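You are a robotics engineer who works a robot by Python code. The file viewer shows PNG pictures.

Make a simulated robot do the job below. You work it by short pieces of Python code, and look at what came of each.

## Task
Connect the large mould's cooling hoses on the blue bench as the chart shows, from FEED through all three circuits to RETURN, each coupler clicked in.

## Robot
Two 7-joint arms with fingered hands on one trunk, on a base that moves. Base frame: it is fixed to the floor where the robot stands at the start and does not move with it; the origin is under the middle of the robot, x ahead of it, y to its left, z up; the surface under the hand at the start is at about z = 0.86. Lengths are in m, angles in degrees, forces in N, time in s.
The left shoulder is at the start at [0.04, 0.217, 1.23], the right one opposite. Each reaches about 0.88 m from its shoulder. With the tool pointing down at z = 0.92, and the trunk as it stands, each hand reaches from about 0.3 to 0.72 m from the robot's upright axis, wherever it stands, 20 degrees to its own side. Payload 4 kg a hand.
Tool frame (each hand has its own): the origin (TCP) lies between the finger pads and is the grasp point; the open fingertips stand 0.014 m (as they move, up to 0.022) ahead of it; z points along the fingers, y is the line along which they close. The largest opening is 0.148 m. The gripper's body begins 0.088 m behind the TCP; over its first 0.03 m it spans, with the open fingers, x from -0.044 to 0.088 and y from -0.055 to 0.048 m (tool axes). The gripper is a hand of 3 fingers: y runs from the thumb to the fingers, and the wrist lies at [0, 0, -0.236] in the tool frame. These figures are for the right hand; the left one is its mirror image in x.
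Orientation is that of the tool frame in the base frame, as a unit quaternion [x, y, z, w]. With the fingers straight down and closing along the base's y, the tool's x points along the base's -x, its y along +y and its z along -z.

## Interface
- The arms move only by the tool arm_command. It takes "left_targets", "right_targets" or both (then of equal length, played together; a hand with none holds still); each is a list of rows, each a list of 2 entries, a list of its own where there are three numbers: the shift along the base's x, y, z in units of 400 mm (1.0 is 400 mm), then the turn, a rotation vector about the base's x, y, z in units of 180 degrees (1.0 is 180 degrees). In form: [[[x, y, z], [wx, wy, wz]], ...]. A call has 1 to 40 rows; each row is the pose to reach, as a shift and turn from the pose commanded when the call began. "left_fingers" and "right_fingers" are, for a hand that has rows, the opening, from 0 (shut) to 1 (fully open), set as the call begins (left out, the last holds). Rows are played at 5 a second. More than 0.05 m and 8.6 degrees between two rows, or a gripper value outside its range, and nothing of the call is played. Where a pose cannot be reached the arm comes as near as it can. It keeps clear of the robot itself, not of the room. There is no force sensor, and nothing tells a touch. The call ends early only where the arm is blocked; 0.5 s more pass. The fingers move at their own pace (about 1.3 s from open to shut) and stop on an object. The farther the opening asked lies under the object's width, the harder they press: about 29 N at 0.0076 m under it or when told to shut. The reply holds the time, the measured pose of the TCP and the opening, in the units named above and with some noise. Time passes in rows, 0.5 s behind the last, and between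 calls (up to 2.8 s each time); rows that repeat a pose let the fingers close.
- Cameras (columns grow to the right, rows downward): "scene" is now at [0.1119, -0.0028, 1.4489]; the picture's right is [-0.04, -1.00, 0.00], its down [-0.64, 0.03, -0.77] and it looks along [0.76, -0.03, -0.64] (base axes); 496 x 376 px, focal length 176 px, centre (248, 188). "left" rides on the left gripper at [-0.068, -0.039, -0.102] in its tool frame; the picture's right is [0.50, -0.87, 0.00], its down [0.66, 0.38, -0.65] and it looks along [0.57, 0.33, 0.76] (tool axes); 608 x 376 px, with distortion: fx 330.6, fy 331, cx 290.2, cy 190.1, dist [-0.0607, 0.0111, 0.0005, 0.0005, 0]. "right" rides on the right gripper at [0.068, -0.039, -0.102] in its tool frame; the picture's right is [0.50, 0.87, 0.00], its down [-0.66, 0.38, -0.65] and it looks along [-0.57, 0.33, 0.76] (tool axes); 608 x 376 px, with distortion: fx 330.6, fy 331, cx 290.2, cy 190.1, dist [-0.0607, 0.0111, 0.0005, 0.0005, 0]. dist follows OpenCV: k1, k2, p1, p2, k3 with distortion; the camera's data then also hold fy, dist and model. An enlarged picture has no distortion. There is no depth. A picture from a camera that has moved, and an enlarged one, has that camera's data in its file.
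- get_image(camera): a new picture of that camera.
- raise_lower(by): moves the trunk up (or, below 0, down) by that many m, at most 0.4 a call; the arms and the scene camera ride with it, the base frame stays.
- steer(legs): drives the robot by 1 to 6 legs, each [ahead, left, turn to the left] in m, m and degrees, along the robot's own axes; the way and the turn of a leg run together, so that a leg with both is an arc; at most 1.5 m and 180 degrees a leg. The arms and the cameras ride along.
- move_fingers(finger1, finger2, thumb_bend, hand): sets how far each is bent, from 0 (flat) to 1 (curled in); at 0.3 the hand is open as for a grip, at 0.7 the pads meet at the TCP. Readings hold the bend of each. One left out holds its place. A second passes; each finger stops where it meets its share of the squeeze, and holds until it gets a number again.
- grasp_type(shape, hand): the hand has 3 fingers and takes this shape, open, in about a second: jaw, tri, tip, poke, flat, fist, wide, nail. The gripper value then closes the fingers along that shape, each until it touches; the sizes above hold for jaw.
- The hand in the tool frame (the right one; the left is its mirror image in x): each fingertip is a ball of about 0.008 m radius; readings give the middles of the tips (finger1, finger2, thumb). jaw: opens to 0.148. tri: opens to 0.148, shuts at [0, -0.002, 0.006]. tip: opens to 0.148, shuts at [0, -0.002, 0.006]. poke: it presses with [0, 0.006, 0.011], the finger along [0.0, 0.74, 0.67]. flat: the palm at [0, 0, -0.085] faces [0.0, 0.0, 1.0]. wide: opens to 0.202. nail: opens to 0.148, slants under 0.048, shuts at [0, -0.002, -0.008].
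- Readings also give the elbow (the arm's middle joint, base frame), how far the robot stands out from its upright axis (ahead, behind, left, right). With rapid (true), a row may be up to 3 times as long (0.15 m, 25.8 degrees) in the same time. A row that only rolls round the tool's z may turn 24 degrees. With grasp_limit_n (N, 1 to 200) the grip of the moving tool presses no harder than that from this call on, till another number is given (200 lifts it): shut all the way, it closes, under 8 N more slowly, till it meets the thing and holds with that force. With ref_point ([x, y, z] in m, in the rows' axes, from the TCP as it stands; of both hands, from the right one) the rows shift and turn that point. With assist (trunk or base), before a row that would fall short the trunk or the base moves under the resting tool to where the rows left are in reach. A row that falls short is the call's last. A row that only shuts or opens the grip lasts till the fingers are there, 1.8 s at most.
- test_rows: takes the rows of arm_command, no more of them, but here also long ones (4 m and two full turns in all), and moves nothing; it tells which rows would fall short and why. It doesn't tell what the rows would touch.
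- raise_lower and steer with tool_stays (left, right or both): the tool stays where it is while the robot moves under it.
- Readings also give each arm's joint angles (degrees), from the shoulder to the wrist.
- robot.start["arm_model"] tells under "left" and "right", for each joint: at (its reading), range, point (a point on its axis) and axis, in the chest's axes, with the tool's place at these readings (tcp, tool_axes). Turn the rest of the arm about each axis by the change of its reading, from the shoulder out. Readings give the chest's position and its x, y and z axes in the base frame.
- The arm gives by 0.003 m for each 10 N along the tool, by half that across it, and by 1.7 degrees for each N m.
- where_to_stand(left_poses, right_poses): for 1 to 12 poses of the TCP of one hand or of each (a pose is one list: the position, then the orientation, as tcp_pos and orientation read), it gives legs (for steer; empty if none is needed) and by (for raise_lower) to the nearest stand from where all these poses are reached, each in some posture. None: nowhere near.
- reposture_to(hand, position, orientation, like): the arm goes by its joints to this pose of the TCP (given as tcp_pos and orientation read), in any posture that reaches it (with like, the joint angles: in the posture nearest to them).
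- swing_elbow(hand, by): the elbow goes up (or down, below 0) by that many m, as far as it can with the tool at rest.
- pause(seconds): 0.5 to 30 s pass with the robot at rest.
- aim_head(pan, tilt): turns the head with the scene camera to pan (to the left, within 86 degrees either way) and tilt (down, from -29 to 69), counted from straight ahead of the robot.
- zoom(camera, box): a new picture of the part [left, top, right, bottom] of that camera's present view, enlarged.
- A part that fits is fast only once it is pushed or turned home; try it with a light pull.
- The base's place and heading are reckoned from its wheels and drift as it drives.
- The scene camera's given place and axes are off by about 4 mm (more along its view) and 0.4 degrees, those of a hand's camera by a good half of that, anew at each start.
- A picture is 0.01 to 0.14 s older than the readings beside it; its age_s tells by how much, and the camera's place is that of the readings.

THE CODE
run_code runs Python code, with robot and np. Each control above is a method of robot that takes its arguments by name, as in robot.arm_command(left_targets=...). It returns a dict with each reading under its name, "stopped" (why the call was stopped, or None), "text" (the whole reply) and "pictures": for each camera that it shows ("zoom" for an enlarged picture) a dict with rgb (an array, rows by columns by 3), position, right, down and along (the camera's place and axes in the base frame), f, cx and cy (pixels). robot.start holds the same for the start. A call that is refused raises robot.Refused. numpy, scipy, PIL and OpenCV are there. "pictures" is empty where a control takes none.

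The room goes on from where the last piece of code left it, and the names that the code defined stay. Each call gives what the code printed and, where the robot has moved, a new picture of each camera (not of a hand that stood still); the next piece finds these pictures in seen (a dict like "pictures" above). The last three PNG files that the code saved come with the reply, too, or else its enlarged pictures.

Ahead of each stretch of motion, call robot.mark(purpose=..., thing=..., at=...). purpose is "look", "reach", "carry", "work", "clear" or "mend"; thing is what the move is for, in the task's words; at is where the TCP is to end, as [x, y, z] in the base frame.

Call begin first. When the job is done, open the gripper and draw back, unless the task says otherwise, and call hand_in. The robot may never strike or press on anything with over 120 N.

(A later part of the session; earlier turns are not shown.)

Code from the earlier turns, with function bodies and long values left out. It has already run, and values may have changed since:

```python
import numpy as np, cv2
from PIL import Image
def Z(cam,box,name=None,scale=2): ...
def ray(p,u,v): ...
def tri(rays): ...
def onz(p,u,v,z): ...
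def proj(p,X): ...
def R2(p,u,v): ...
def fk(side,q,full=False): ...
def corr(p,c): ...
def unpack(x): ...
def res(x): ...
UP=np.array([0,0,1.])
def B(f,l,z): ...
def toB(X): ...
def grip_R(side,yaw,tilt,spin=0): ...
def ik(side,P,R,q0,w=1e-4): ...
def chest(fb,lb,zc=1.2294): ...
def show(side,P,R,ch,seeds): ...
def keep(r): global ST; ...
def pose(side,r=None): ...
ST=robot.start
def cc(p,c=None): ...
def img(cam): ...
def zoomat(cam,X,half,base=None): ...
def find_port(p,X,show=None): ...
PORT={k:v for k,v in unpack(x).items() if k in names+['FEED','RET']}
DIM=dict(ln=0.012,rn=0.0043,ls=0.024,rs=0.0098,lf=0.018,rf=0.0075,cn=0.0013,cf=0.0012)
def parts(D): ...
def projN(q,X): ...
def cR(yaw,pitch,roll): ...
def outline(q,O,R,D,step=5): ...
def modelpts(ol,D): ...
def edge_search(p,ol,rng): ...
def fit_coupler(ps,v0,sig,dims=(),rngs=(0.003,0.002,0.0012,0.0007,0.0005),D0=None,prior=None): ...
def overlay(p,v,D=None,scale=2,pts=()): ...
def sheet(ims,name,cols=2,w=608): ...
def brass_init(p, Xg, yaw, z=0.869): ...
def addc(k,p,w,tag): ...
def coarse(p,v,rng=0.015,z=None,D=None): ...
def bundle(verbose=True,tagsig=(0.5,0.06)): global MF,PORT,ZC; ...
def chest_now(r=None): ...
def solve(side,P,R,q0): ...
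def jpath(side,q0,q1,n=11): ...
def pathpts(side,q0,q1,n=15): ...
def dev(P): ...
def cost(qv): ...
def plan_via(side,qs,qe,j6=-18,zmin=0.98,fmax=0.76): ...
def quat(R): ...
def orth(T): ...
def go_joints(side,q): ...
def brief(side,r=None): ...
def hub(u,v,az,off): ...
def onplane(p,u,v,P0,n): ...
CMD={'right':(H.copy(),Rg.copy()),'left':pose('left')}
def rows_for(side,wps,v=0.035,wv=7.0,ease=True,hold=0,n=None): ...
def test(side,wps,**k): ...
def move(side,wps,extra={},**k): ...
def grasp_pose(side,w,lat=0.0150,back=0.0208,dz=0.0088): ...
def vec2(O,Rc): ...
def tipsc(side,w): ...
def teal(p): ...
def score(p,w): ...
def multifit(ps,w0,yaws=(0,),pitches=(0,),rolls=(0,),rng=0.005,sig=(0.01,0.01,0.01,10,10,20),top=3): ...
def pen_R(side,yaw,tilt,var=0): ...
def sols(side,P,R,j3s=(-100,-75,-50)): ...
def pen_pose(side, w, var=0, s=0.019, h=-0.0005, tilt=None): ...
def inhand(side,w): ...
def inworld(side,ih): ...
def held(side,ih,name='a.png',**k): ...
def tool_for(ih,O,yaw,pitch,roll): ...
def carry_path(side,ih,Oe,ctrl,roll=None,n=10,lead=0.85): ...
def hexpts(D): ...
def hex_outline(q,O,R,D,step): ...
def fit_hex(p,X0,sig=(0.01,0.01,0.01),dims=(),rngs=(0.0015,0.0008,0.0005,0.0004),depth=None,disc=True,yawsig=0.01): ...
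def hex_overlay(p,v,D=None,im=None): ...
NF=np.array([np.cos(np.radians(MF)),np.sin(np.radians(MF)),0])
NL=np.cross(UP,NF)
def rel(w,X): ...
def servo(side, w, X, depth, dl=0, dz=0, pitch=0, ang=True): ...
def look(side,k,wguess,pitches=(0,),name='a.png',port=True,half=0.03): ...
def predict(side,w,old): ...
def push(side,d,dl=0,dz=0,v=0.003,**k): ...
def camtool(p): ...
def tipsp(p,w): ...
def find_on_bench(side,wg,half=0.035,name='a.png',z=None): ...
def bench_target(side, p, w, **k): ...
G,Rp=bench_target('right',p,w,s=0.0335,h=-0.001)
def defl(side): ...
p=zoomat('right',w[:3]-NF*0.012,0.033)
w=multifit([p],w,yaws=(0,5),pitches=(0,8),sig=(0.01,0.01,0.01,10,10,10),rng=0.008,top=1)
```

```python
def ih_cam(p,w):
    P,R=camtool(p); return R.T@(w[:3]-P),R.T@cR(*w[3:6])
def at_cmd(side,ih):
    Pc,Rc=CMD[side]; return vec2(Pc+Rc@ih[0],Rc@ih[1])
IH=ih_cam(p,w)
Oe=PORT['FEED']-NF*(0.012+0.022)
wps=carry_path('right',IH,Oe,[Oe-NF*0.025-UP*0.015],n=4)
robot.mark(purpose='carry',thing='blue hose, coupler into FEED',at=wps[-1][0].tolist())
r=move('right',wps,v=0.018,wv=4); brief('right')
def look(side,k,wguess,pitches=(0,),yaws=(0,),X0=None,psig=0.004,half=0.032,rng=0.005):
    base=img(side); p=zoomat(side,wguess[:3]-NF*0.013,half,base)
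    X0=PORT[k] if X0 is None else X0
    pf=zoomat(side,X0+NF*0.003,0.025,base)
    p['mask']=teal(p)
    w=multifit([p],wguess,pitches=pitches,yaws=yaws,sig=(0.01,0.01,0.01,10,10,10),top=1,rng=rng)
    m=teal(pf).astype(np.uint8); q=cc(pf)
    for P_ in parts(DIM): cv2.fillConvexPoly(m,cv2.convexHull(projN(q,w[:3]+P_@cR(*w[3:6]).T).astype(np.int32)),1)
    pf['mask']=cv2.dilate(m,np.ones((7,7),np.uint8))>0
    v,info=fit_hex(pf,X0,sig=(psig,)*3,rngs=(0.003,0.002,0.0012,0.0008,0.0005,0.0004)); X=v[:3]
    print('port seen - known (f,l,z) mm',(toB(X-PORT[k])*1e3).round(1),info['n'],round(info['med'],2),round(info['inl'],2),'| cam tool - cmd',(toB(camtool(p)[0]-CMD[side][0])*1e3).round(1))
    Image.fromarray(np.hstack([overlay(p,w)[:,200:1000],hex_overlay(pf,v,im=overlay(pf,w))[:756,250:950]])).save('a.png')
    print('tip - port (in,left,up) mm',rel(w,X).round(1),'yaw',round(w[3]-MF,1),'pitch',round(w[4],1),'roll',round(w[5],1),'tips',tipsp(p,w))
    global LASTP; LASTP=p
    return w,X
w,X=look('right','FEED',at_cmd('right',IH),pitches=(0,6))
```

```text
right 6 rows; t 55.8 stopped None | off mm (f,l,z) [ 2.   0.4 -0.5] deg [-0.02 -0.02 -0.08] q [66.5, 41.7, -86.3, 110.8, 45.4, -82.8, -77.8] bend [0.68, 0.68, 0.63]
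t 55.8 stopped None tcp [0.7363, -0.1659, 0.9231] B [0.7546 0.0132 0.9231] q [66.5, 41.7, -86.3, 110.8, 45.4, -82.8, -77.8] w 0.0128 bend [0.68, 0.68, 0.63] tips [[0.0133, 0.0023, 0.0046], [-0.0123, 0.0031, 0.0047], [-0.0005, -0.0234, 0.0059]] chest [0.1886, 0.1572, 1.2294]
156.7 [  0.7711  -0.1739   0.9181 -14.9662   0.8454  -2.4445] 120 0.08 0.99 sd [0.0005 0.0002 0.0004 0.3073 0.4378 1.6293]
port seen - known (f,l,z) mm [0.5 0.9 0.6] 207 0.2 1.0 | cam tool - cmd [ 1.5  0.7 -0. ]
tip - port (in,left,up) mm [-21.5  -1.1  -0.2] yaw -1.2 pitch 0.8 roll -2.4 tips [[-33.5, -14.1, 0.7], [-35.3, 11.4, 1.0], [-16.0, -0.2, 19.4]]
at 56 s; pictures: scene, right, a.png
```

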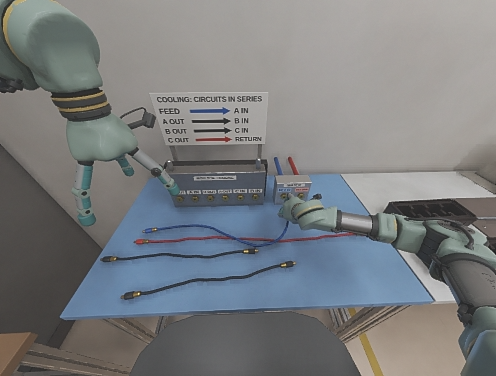

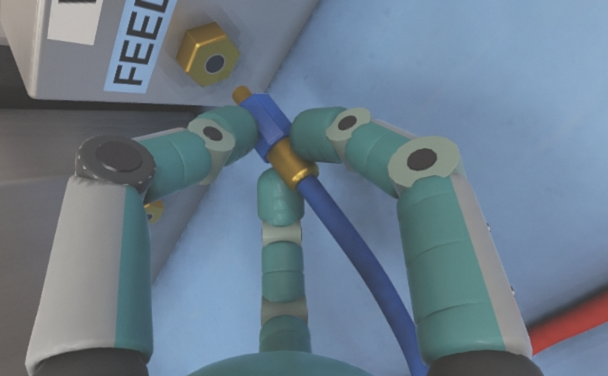

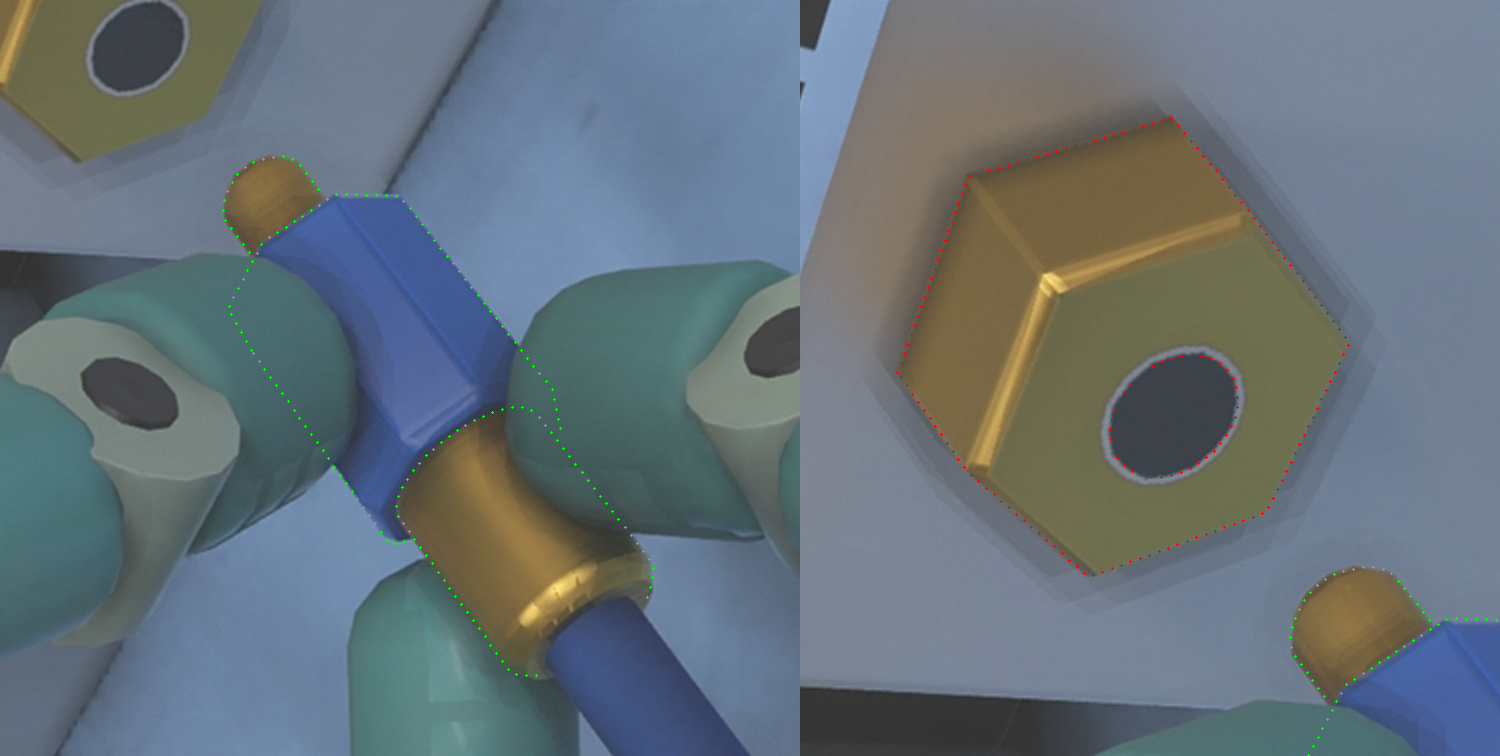

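```python
old=CMD['right']; tp=servo('right',w,X,-0.003)
r=move('right',[tp],v=0.008)
w,X=look('right','FEED',predict('right',w,old),X0=X)
ps=zoomat('scene',PORT['FEED']-NF*0.015,0.035); Image.fromarray(hex_overlay(ps,np.r_[X,MF],im=overlay(ps,w))).save('b.png')
```

```text
right 4 rows; t 57.1 stopped None | off mm (f,l,z) [ 0.1  0.2 -0.2] deg [0.06 0.   0.03] q [68.1, 40.8, -86.4, 106.4, 47.0, -78.1, -82.9] bend [0.68, 0.68, 0.63]
153.4 [  0.7892  -0.1772   0.9183 -13.6786   0.3012  -2.4855] 119 0.04 1.0 sd [0.0005 0.0002 0.0005 0.3236 0.4511 1.591 ]
port seen - known (f,l,z) mm [0.7 0.1 0.4] 157 0.12 1.0 | cam tool - cmd [ 1.2  0.7 -0.1]
tip - port (in,left,up) mm [-3.3  1.   0.1] yaw 0.1 pitch 0.3 roll -2.5 tips [[-33.6, -14.4, 1.0], [-35.6, 11.1, 1.4], [-16.1, -0.4, 19.7]]
at 57 s; pictures: scene, right, a.png, b.png
```

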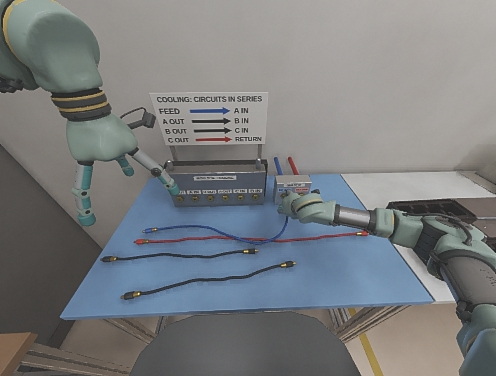

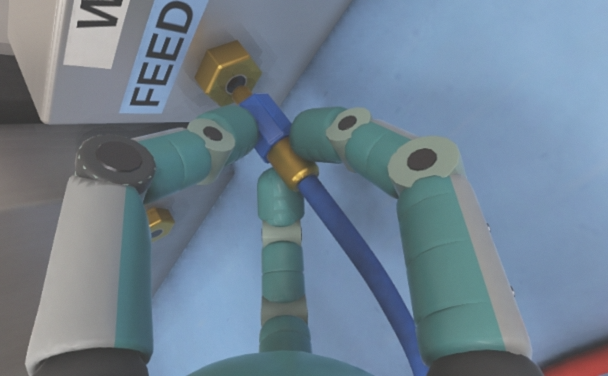

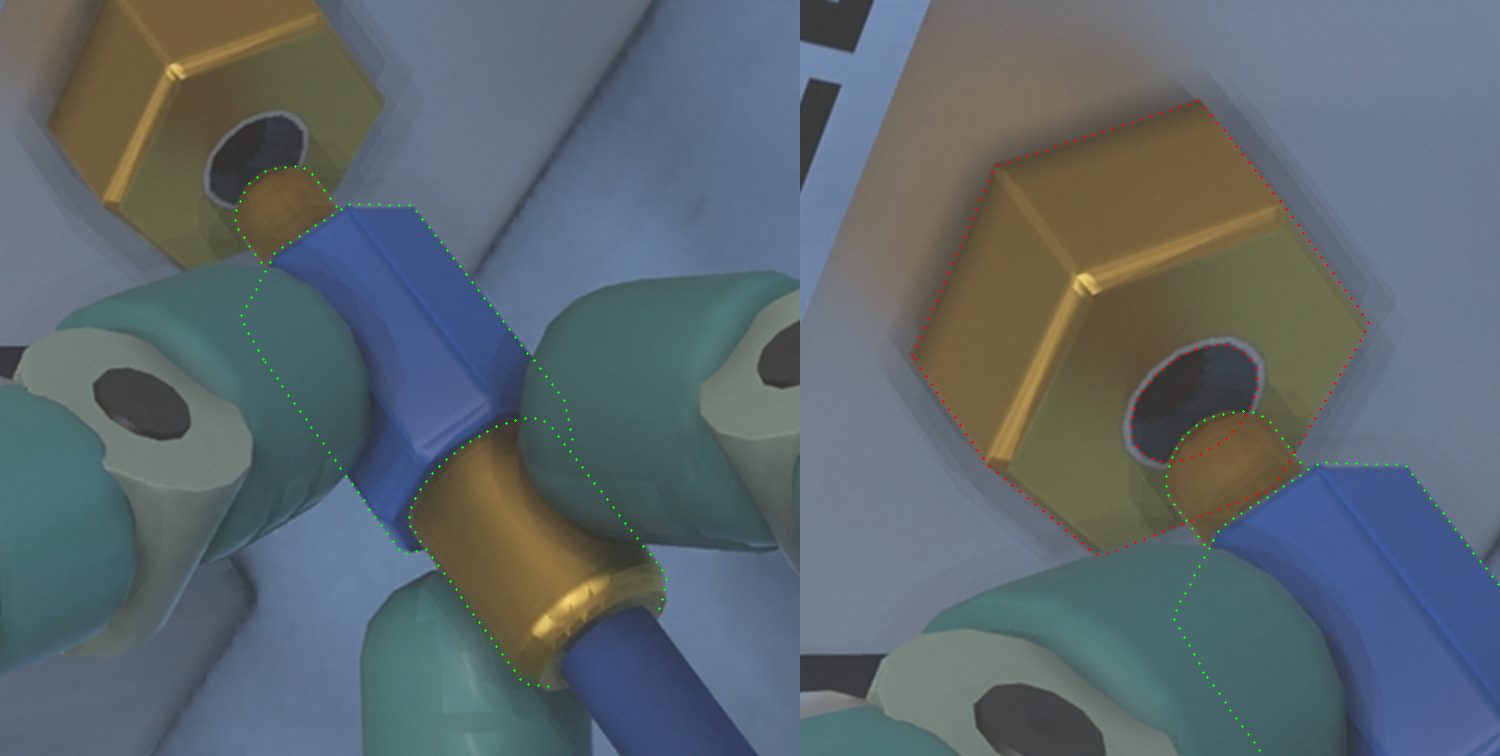

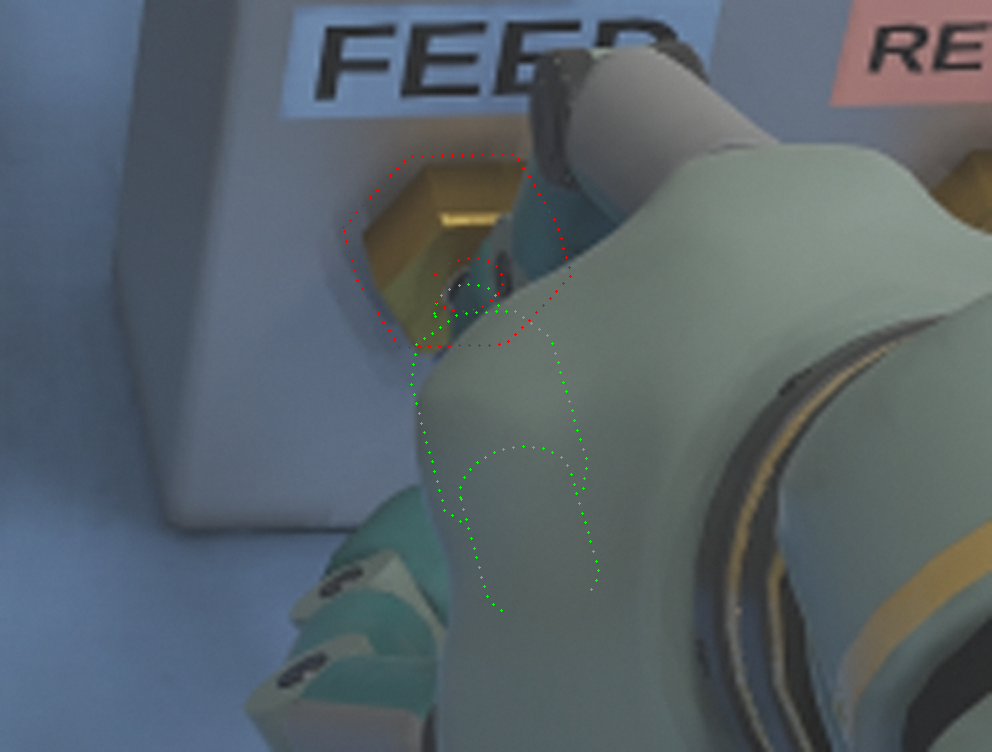

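```python
old=CMD['right']; t1=servo('right',w,X,-0.001); t2=servo('right',w,X,0.004)
robot.mark(purpose='work',thing='blue hose, coupler into FEED',at=servo('right',w,X,0.012)[0].tolist())
r=move('right',[t1,t2],v=0.003,ease=False); brief('right')
w,X=look('right','FEED',predict('right',w,old),X0=X,psig=0.002)
pz=zoomat('right',X,0.011); Image.fromarray(overlay(pz,None)).save('b.png')
```

```text
right 3 rows; t 58.1 stopped None | off mm (f,l,z) [-0.4  0.8  0.8] deg [-0.04  0.15  0.05] q [68.8, 40.4, -86.4, 104.7, 48.2, -77.0, -84.4] bend [0.68, 0.68, 0.63]
t 58.1 stopped None tcp [0.759, -0.172, 0.9255] B [0.7781 0.0127 0.9255] q [68.8, 40.4, -86.4, 104.7, 48.2, -77.0, -84.4] w 0.0133 bend [0.68, 0.68, 0.63] tips [[0.0133, 0.0023, 0.0046], [-0.0123, 0.0031, 0.0047], [-0.0005, -0.0234, 0.0059]] chest [0.1885, 0.1573, 1.2294]
147.7 [  0.7948  -0.1789   0.92   -12.8973  -1.7932  -3.5107] 120 0.07 0.97 sd [0.0005 0.0002 0.0005 0.3258 0.458  1.4953]
port seen - known (f,l,z) mm [1.  0.9 2. ] 110 0.09 1.0 | cam tool - cmd [0.9 1.7 1.8]
tip - port (in,left,up) mm [ 2.2  0.1 -0.1] yaw 0.8 pitch -1.8 roll -3.5 tips [[-32.7, -13.6, -0.2], [-34.2, 12.0, 0.7], [-15.4, -0.2, 19.2]]
at 58 s; pictures: scene, right, a.png, b.png
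```

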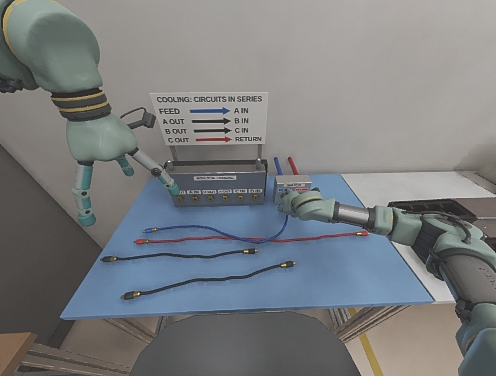

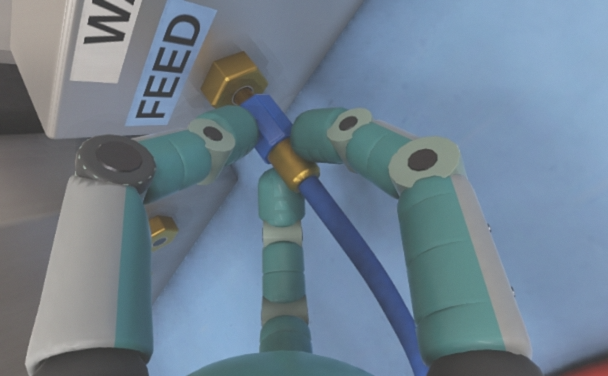

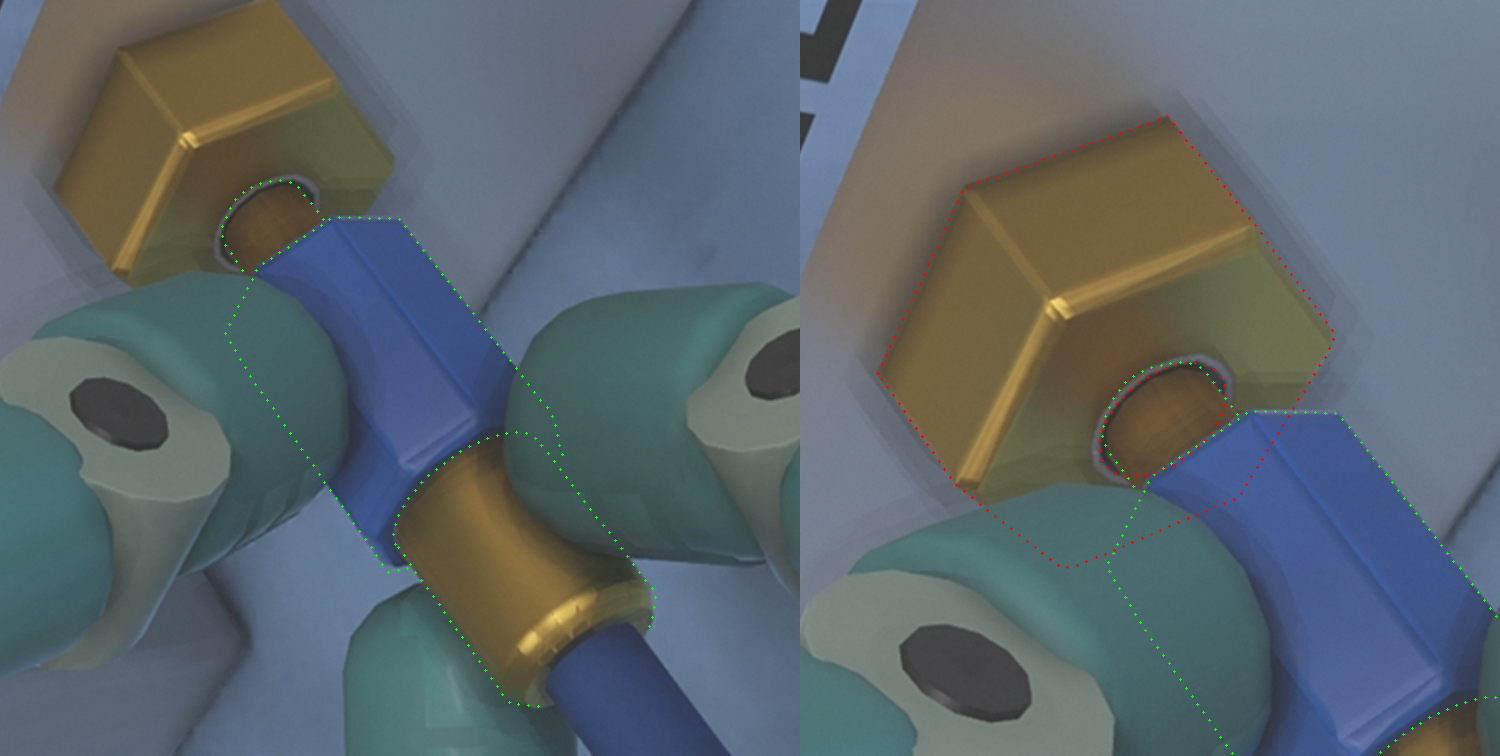

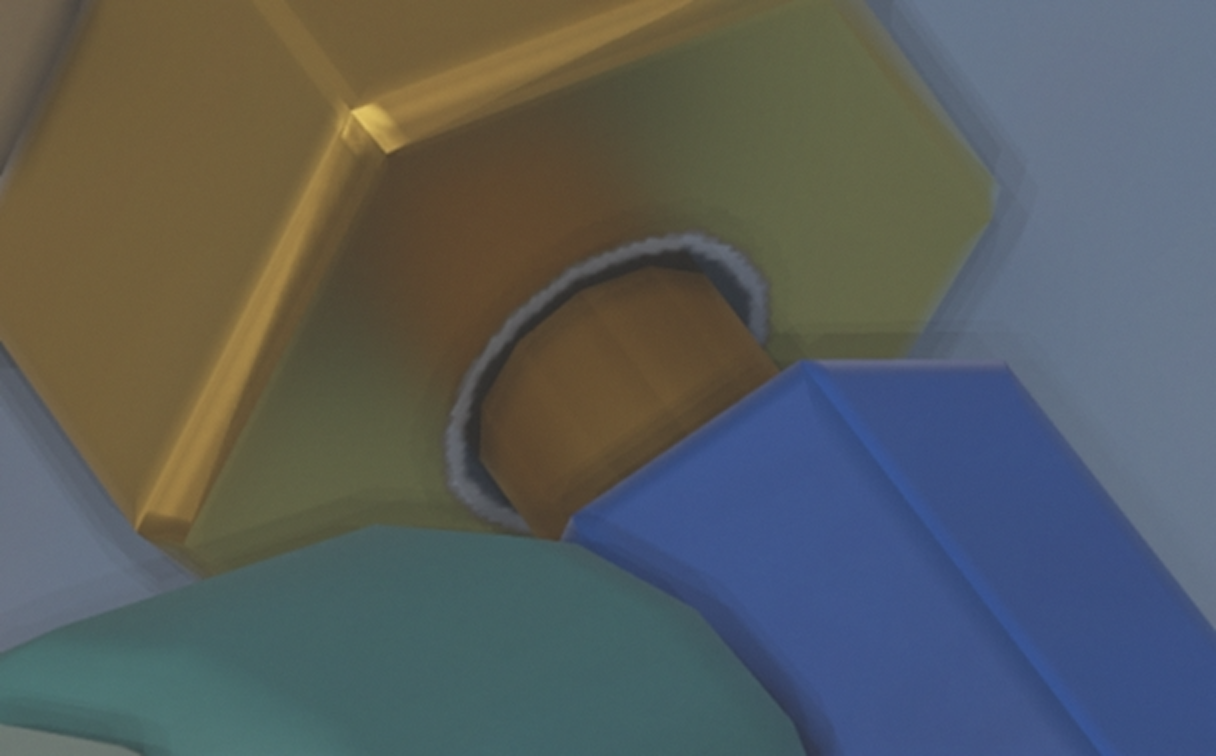

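```python
r=push('right',0.006); brief('right')
wg=w.copy(); wg[:3]+=NF*0.003
w,X=look('right','FEED',wg,X0=X,psig=0.002)
```

```text
right 3 rows; t 59.1 stopped None | off mm (f,l,z) [-2.1  0.   0.5] deg [-0.06  0.33  0.12] q [69.0, 39.9, -86.4, 103.3, 48.4, -76.0, -85.4] bend [0.68, 0.68, 0.63]
t 59.1 stopped None tcp [0.763, -0.1738, 0.9252] B [0.7825 0.0119 0.9252] q [69.0, 39.9, -86.4, 103.3, 48.4, -76.0, -85.4] w 0.0143 bend [0.68, 0.68, 0.63] tips [[0.0123, 0.0039, 0.0051], [-0.013, 0.0055, 0.0049], [-0.0005, -0.0234, 0.0059]] chest [0.1867, 0.1578, 1.2296]
126.9 [  0.7979  -0.181    0.9181 -13.9007   0.4151  -3.6404] 99 0.06 0.98 sd [0.0005 0.0002 0.0005 0.4474 0.7035 1.5845]
port seen - known (f,l,z) mm [ 0.5 -0.5  0.6] 95 0.15 1.0 | cam tool - cmd [-0.8  0.3  0.4]
tip - port (in,left,up) mm [ 6.2 -0.  -0.2] yaw -0.2 pitch 0.4 roll -3.6 tips [[-32.4, -13.4, 0.1], [-35.2, 11.8, 0.6], [-13.9, -0.6, 20.2]]
at 59 s; pictures: scene, right, a.png
```

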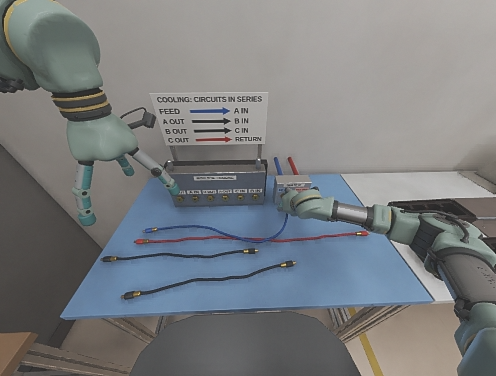

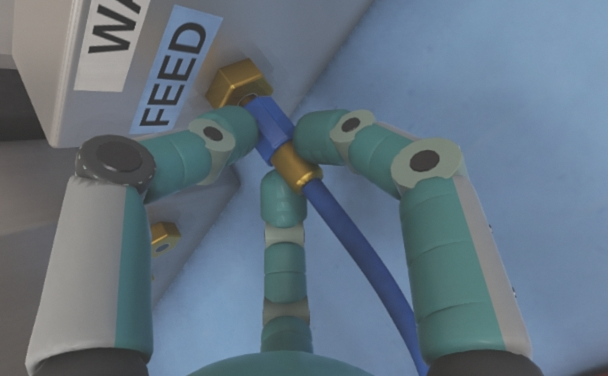

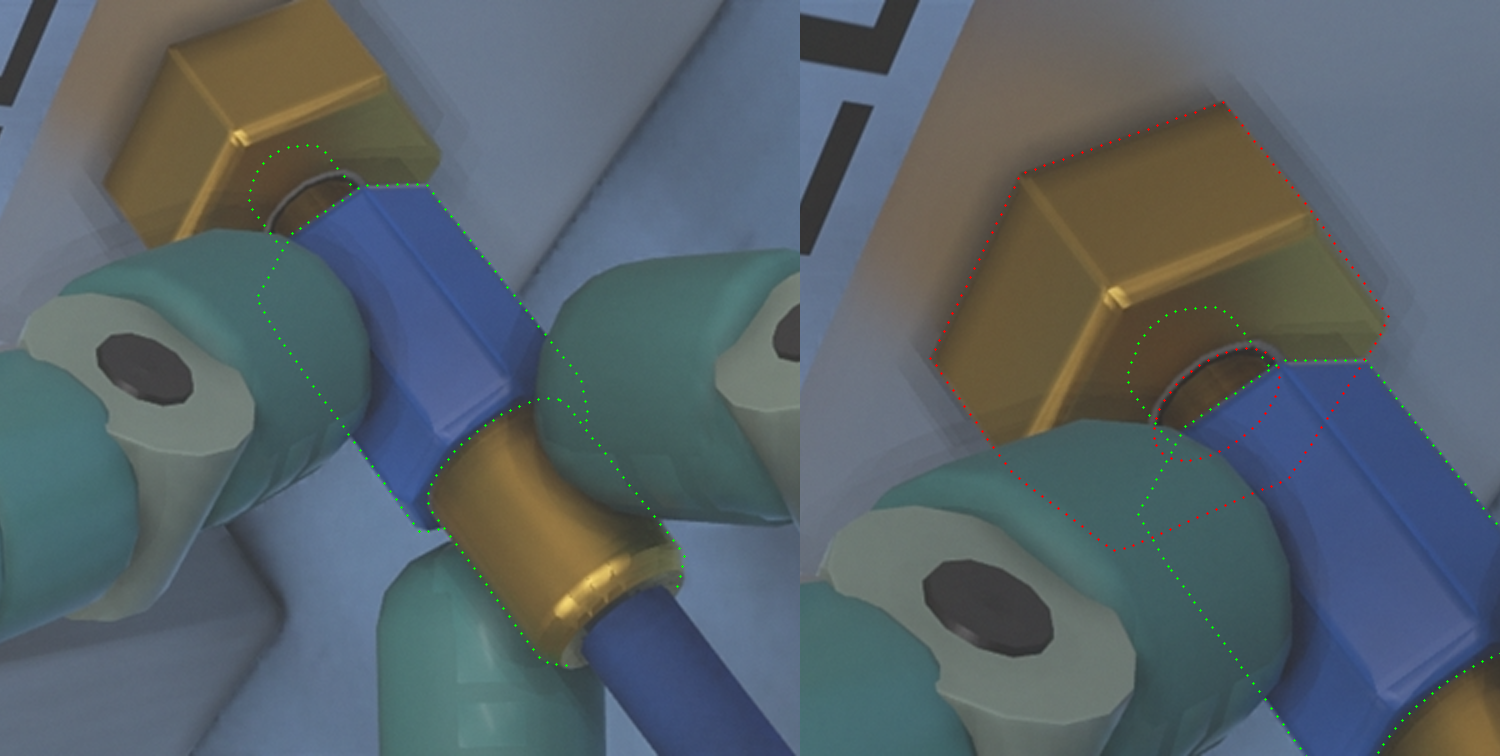

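```python
r=push('right',0.008); brief('right')
wg=w.copy(); wg[:3]+=NF*0.004
w,X=look('right','FEED',wg,X0=X,psig=0.002)
```

```text
right 3 rows; t 60.0 stopped None | off mm (f,l,z) [-4.6 -1.  -0.3] deg [0.07 0.58 0.08] q [69.2, 39.4, -86.4, 101.7, 48.6, -74.9, -86.5] bend [0.68, 0.67, 0.63]
t 60.0 stopped None tcp [0.7681, -0.1761, 0.9244] B [0.788  0.0108 0.9244] q [69.2, 39.4, -86.4, 101.7, 48.6, -74.9, -86.5] w 0.0157 bend [0.68, 0.67, 0.63] tips [[0.0116, 0.0062, 0.0039], [-0.0133, 0.0058, 0.0053], [-0.0005, -0.0234, 0.0059]] chest [0.1862, 0.1579, 1.2309]
132.5 [  0.7985  -0.1813   0.9174 -14.6641   3.2932  -0.3395] 105 0.07 0.96 sd [0.0005 0.0002 0.0005 0.3775 0.6664 2.1019]
port seen - known (f,l,z) mm [-0.1 -0.7 -0.1] 87 0.13 1.0 | cam tool - cmd [-4.4 -0.3 -1.4]
tip - port (in,left,up) mm [ 7.5 -0.1  0.3] yaw -0.9 pitch 3.3 roll -0.3 tips [[-31.1, -13.6, 0.4], [-31.7, 11.3, -0.1], [-9.3, -0.1, 19.5]]
at 60 s; pictures: scene, right, a.png
```

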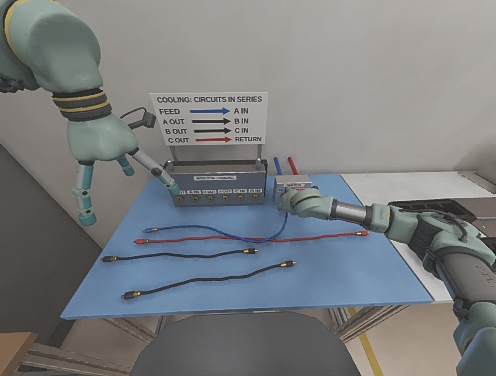

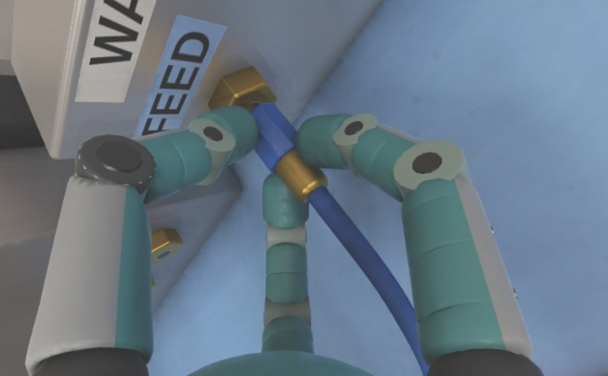

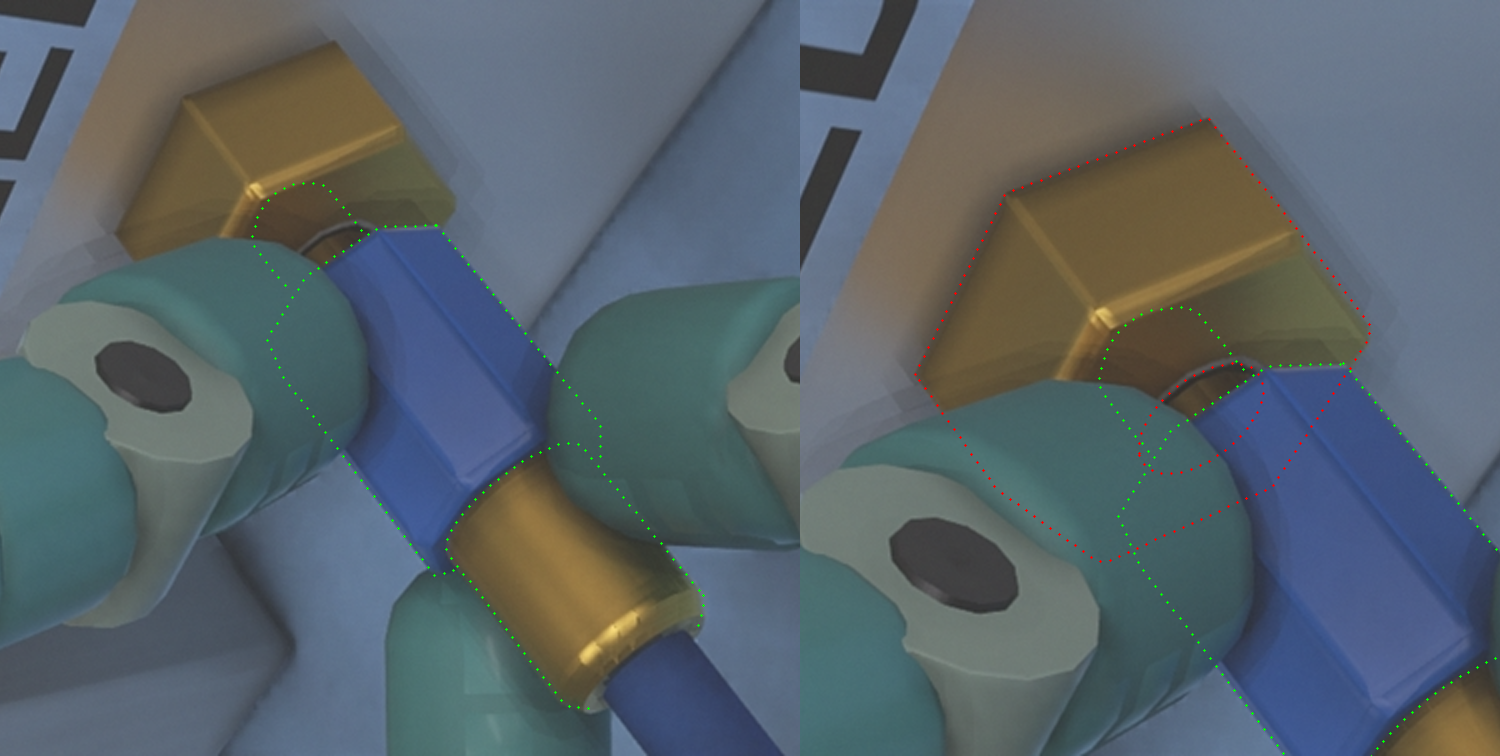

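```python
r=push('right',0.005,dz=0.0022); brief('right')
wg=w.copy(); wg[:3]+=NF*0.002
w,X=look('right','FEED',wg,X0=X,psig=0.002)
```

```text
right 2 rows; t 60.7 stopped None | off mm (f,l,z) [-6.2  1.3 -1.8] deg [0.05 0.76 0.15] q [69.6, 39.0, -86.5, 100.7, 49.2, -74.5, -87.2] bend [0.68, 0.67, 0.63]
t 60.7 stopped None tcp [0.772, -0.1747, 0.9251] B [0.7914 0.0131 0.9251] q [69.6, 39.0, -86.5, 100.7, 49.2, -74.5, -87.2] w 0.0177 bend [0.68, 0.67, 0.63] tips [[0.0114, 0.008, 0.0038], [-0.0131, 0.0062, 0.0044], [-0.0005, -0.0234, 0.0059]] chest [0.1854, 0.1578, 1.2293]
137.4 [  0.7991  -0.1809   0.9178 -14.537    1.6429   1.2491] 106 0.08 0.98 sd [0.0004 0.0002 0.0004 0.3555 0.5847 2.0782]
port seen - known (f,l,z) mm [ 0.1 -0.1  0.4] 81 0.07 1.0 | cam tool - cmd [-6.1  0.8 -2.6]
tip - port (in,left,up) mm [ 7.8 -0.1 -0. ] yaw -0.8 pitch 1.6 roll 1.2 tips [[-29.7, -12.9, -0.8], [-29.7, 11.7, -0.4], [-6.9, 1.1, 19.7]]
at 61 s; pictures: scene, right, a.png
```

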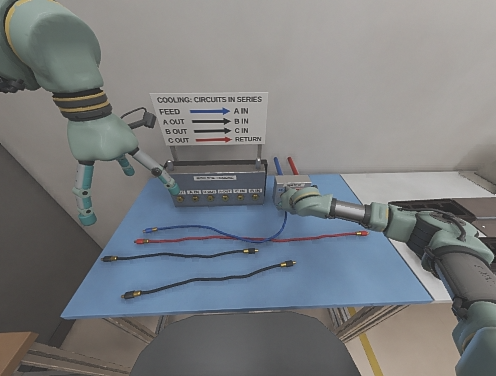

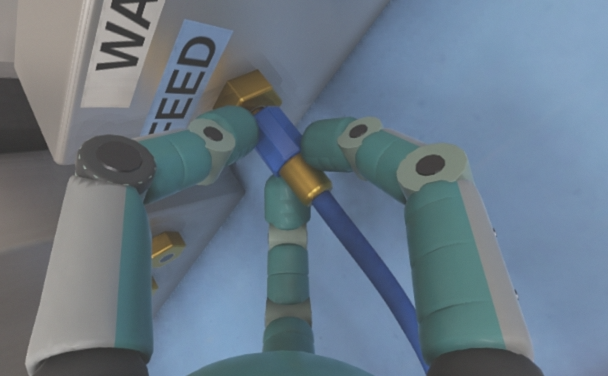

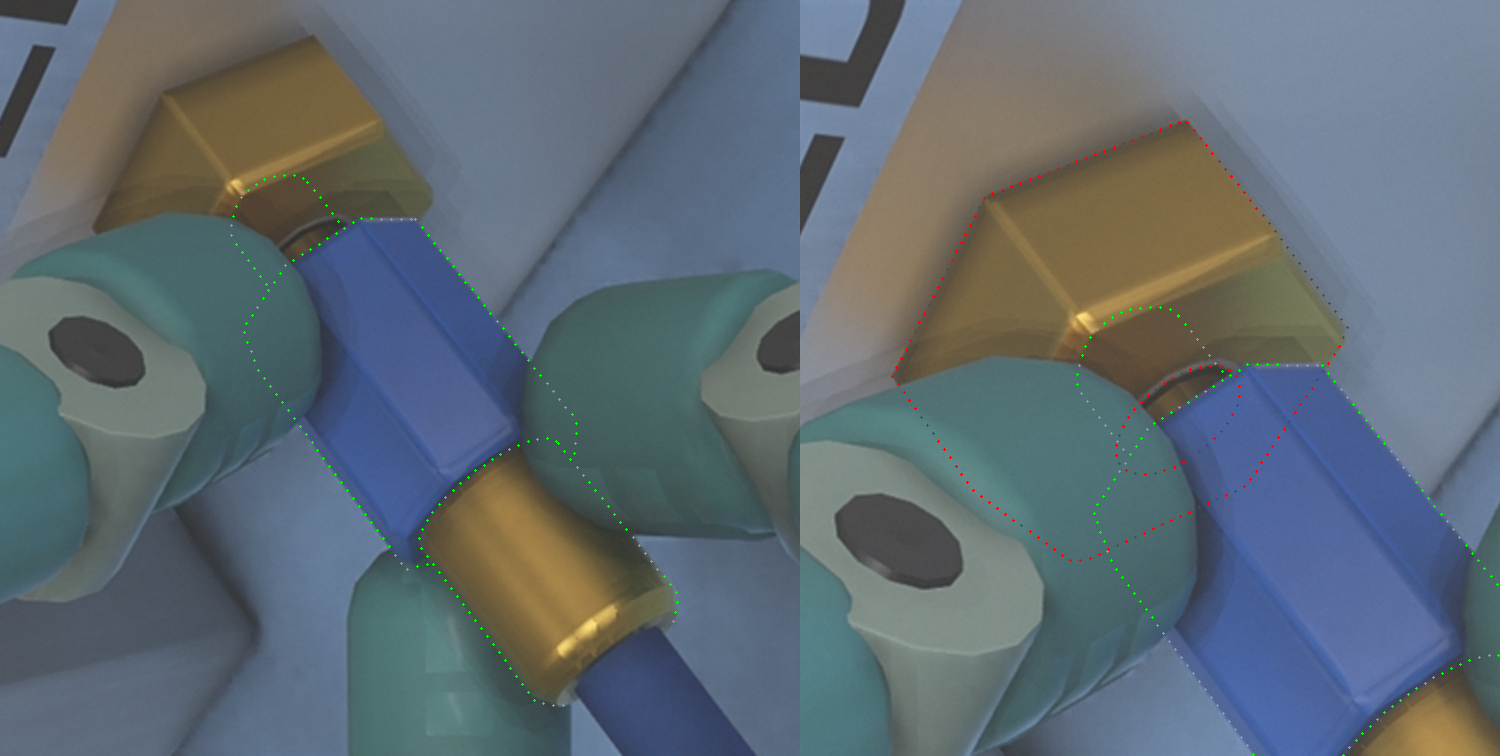

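```python
r=push('right',0.006,dz=0.0015); brief('right')
wg=w.copy(); wg[:3]+=NF*0.002
w,X=look('right','FEED',wg,X0=X,psig=0.002)
```

```text
right 3 rows; t 61.6 stopped None | off mm (f,l,z) [-7.6  0.7 -1.7] deg [0.32 0.84 0.18] q [70.0, 38.6, -86.4, 99.4, 49.7, -73.7, -88.2] bend [0.67, 0.67, 0.63]
t 61.6 stopped None tcp [0.7763, -0.1764, 0.9267] B [0.796  0.0125 0.9267] q [70.0, 38.6, -86.4, 99.4, 49.7, -73.7, -88.2] w 0.0161 bend [0.67, 0.67, 0.63] tips [[0.0109, 0.0093, 0.0035], [-0.0131, 0.0062, 0.0044], [0.0, -0.0213, 0.006]] chest [0.1851, 0.1581, 1.2291]
124.0 [  0.8047  -0.1817   0.918  -14.86     0.4958   2.8606] 92 0.04 1.0 sd [0.0004 0.0002 0.0005 0.5165 0.8571 2.2738]
port seen - known (f,l,z) mm [1.2 0.1 0.7] 76 0.07 1.0 | cam tool - cmd [-6.   1.6 -2.6]
tip - port (in,left,up) mm [12.3  0.1 -0.3] yaw -1.1 pitch 0.5 roll 2.9 tips [[-30.2, -12.4, -0.5], [-29.3, 11.8, -0.1], [-8.1, 1.3, 19.1]]
at 62 s; pictures: scene, right, a.png
```

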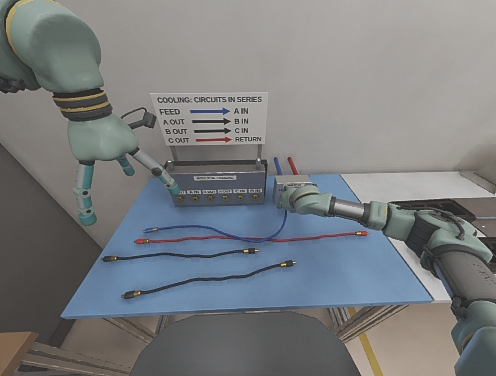

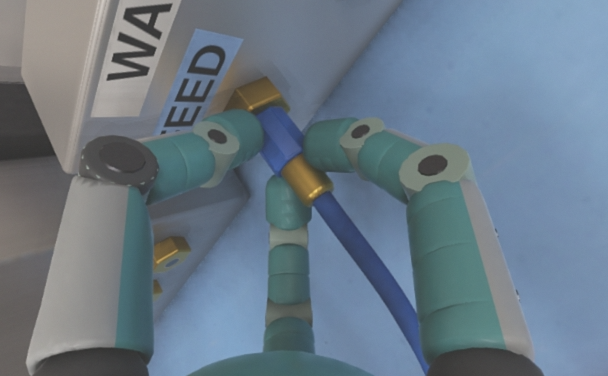

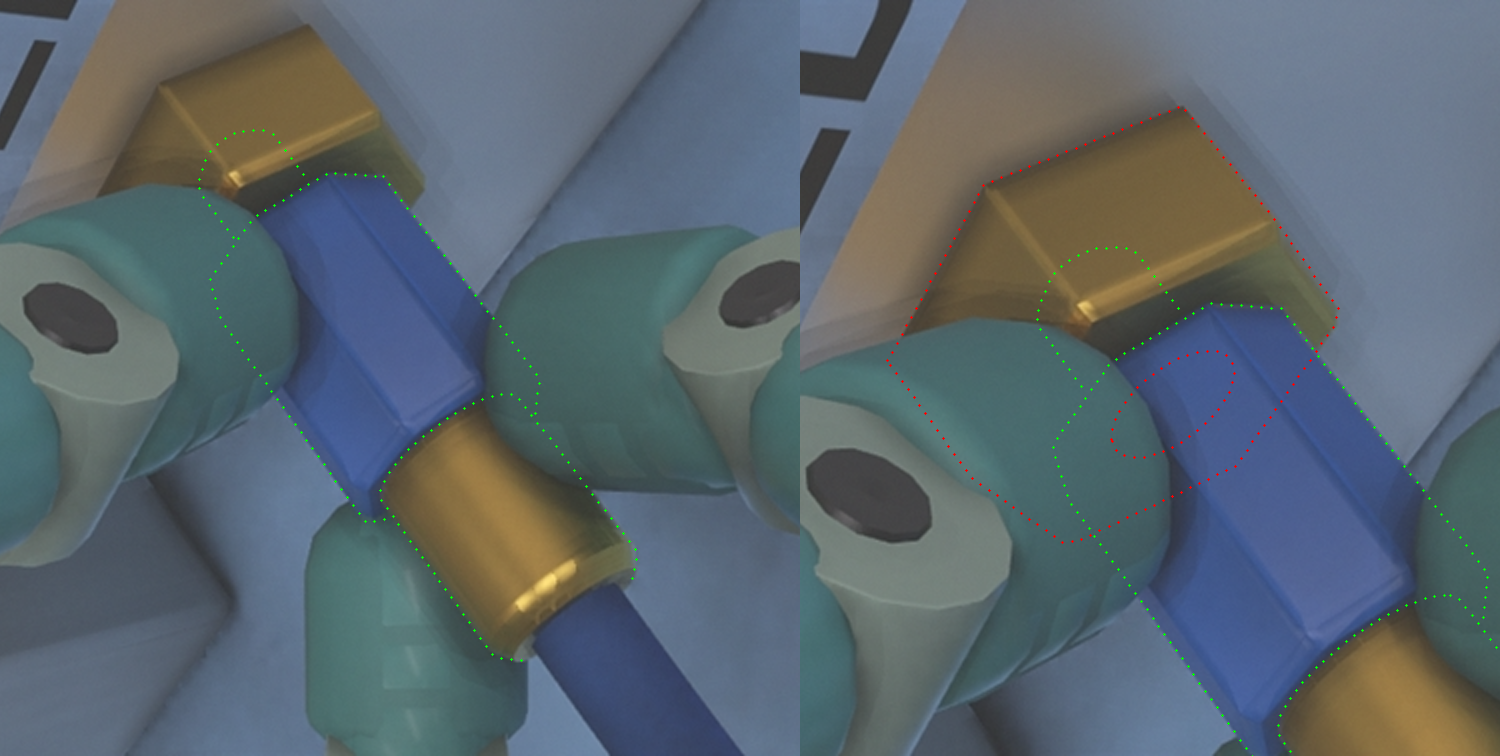

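```python
robot.mark(purpose='work',thing='blue hose, coupler in FEED: light pull to check',at=(CMD['right'][0]-NF*0.0165).tolist())
r=push('right',-0.0165,dz=-0.0037,v=0.006); brief('right')
w,X=look('right','FEED',w,X0=X,psig=0.002)
```

```text
right 3 rows; t 62.7 stopped None | off mm (f,l,z) [4.4 1.3 0.4] deg [-0.04  0.15  0.05] q [69.2, 39.5, -86.3, 102.2, 48.1, -75.4, -85.9] bend [0.68, 0.68, 0.62]
t 62.7 stopped None tcp [0.7721, -0.1747, 0.9251] B [0.7915 0.0131 0.9251] q [69.2, 39.5, -86.3, 102.2, 48.1, -75.4, -85.9] w 0.0155 bend [0.68, 0.68, 0.62] tips [[0.0113, 0.0039, 0.0034], [-0.0123, 0.0032, 0.0046], [-0.0004, -0.0227, 0.0067]] chest [0.1905, 0.1568, 1.2306]
114.8 [  0.8001  -0.1826   0.9215 -11.6768  -5.7285  -8.2686] 103 0.32 0.91 sd [0.0005 0.0002 0.0005 0.4315 0.5487 1.8133]
port seen - known (f,l,z) mm [0.  0.3 1.4] 78 0.11 1.0 | cam tool - cmd [4.1 0.9 1.1]
tip - port (in,left,up) mm [ 9.2 -1.4  1.1] yaw 2.1 pitch -5.7 roll -8.3 tips [[-29.0, -9.1, -5.2], [-28.2, 14.3, -2.1], [-10.7, 0.2, 15.6]]
at 63 s; pictures: scene, right, a.png
```

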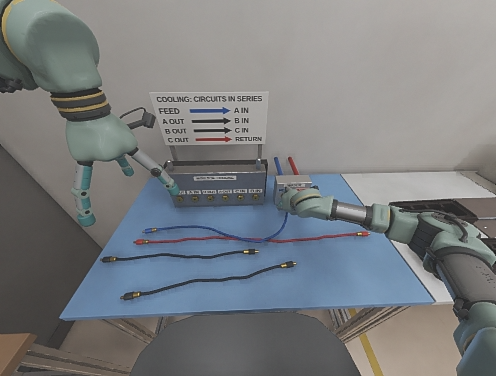

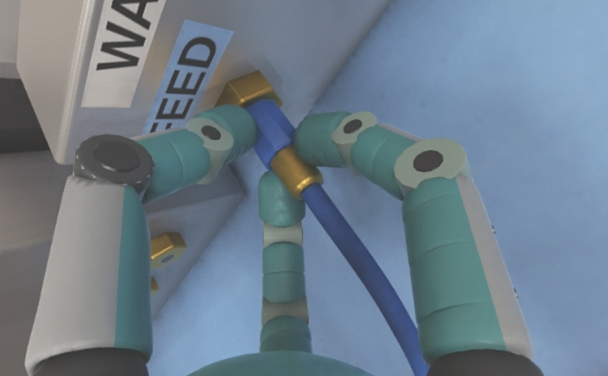

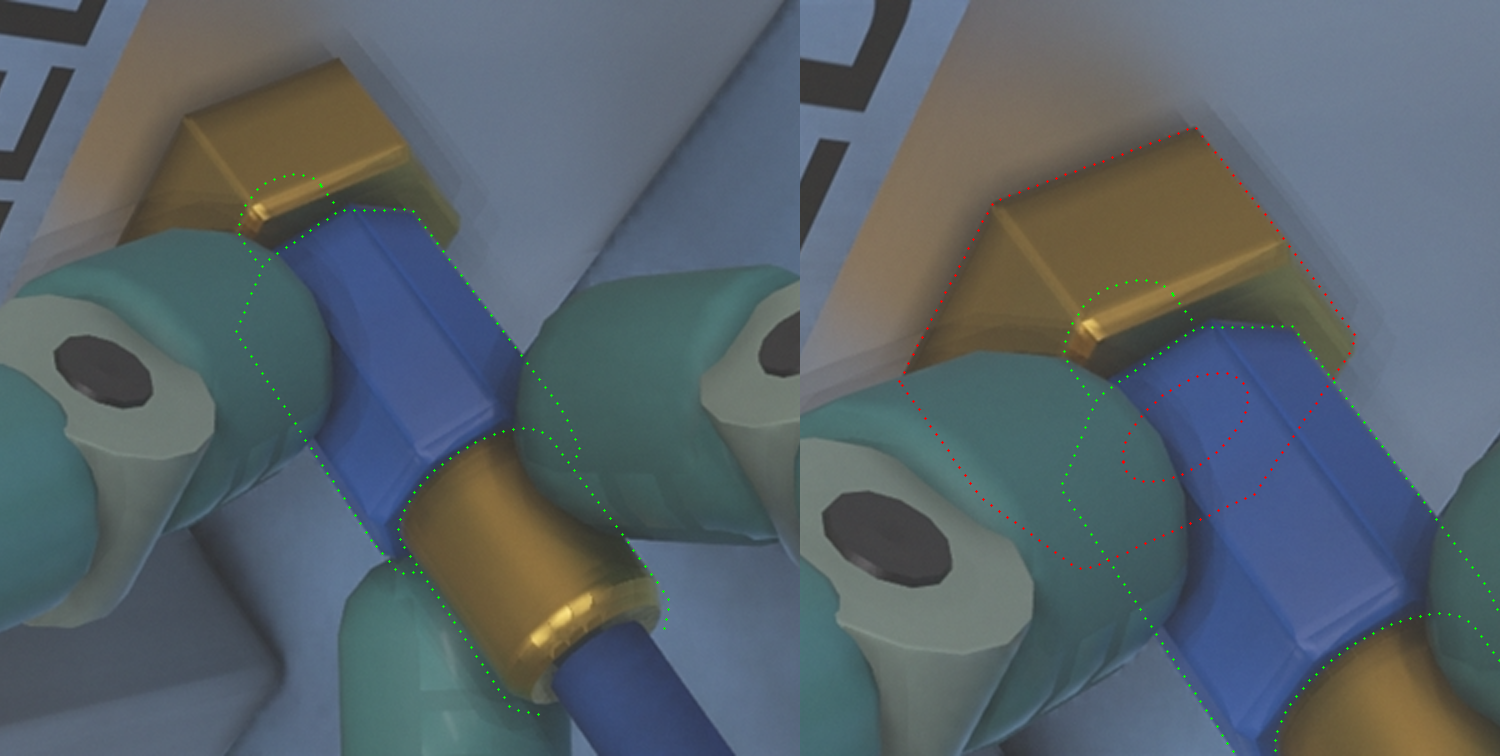

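```python
def release(side,end,op=0.30,fwd=0.004):
    Pc,Rc=CMD[side]; P1=Pc+NF*fwd
    robot_rows=[[((P1-Pc)/0.4).tolist(),[0,0,0]]]*3
    wps=[(P1-NF*0.012+UP*0.025,Rc,0.018)]+end
    old=CMD[side]; CMD[side]=(P1,Rc); rr=rows_for(side,wps,v=0.04,wv=7.5)
    rows=robot_rows+[[(np.array(a_)+(P1-Pc)/0.4).tolist(),b_] for a_,b_ in rr]
    t=robot.test_rows(**{side+'_targets':rows})
    if 'every row is in reach' not in t['text']: CMD[side]=old; print(t['text']); return None
    r=keep(robot.arm_command(**{side+'_targets':rows,side+'_fingers':op})); CMD[side]=(np.array(end[-1][0]),end[-1][1]); brief(side); return r
Pc,Rc_=CMD['right']; E=B(0.66,-0.06,1.03)
robot.mark(purpose='clear',thing='blue hose, coupler in FEED',at=E.tolist())
r=release('right',[(E,Rc_)])
ps=zoomat('scene',PORT['FEED']-NF*0.015,0.045); Image.fromarray(overlay(ps,None)).save('a.png')
ps=Z('scene',[90,170,400,320],'b.png')
```

```text
t 65.4 stopped None tcp [0.6276, -0.2151, 1.0304] B [ 0.6607 -0.0603  1.0304] q [77.4, 61.5, -83.3, 135.4, 64.2, -91.0, -77.8] w 0.0454 bend [0.58, 0.58, 0.57] tips [[0.0263, 0.0147, 0.006], [-0.027, 0.0149, 0.0063], [0.0004, -0.0302, 0.006]] chest [0.1871, 0.1584, 1.23]
at 65 s; pictures: scene, right, a.png, b.png
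```

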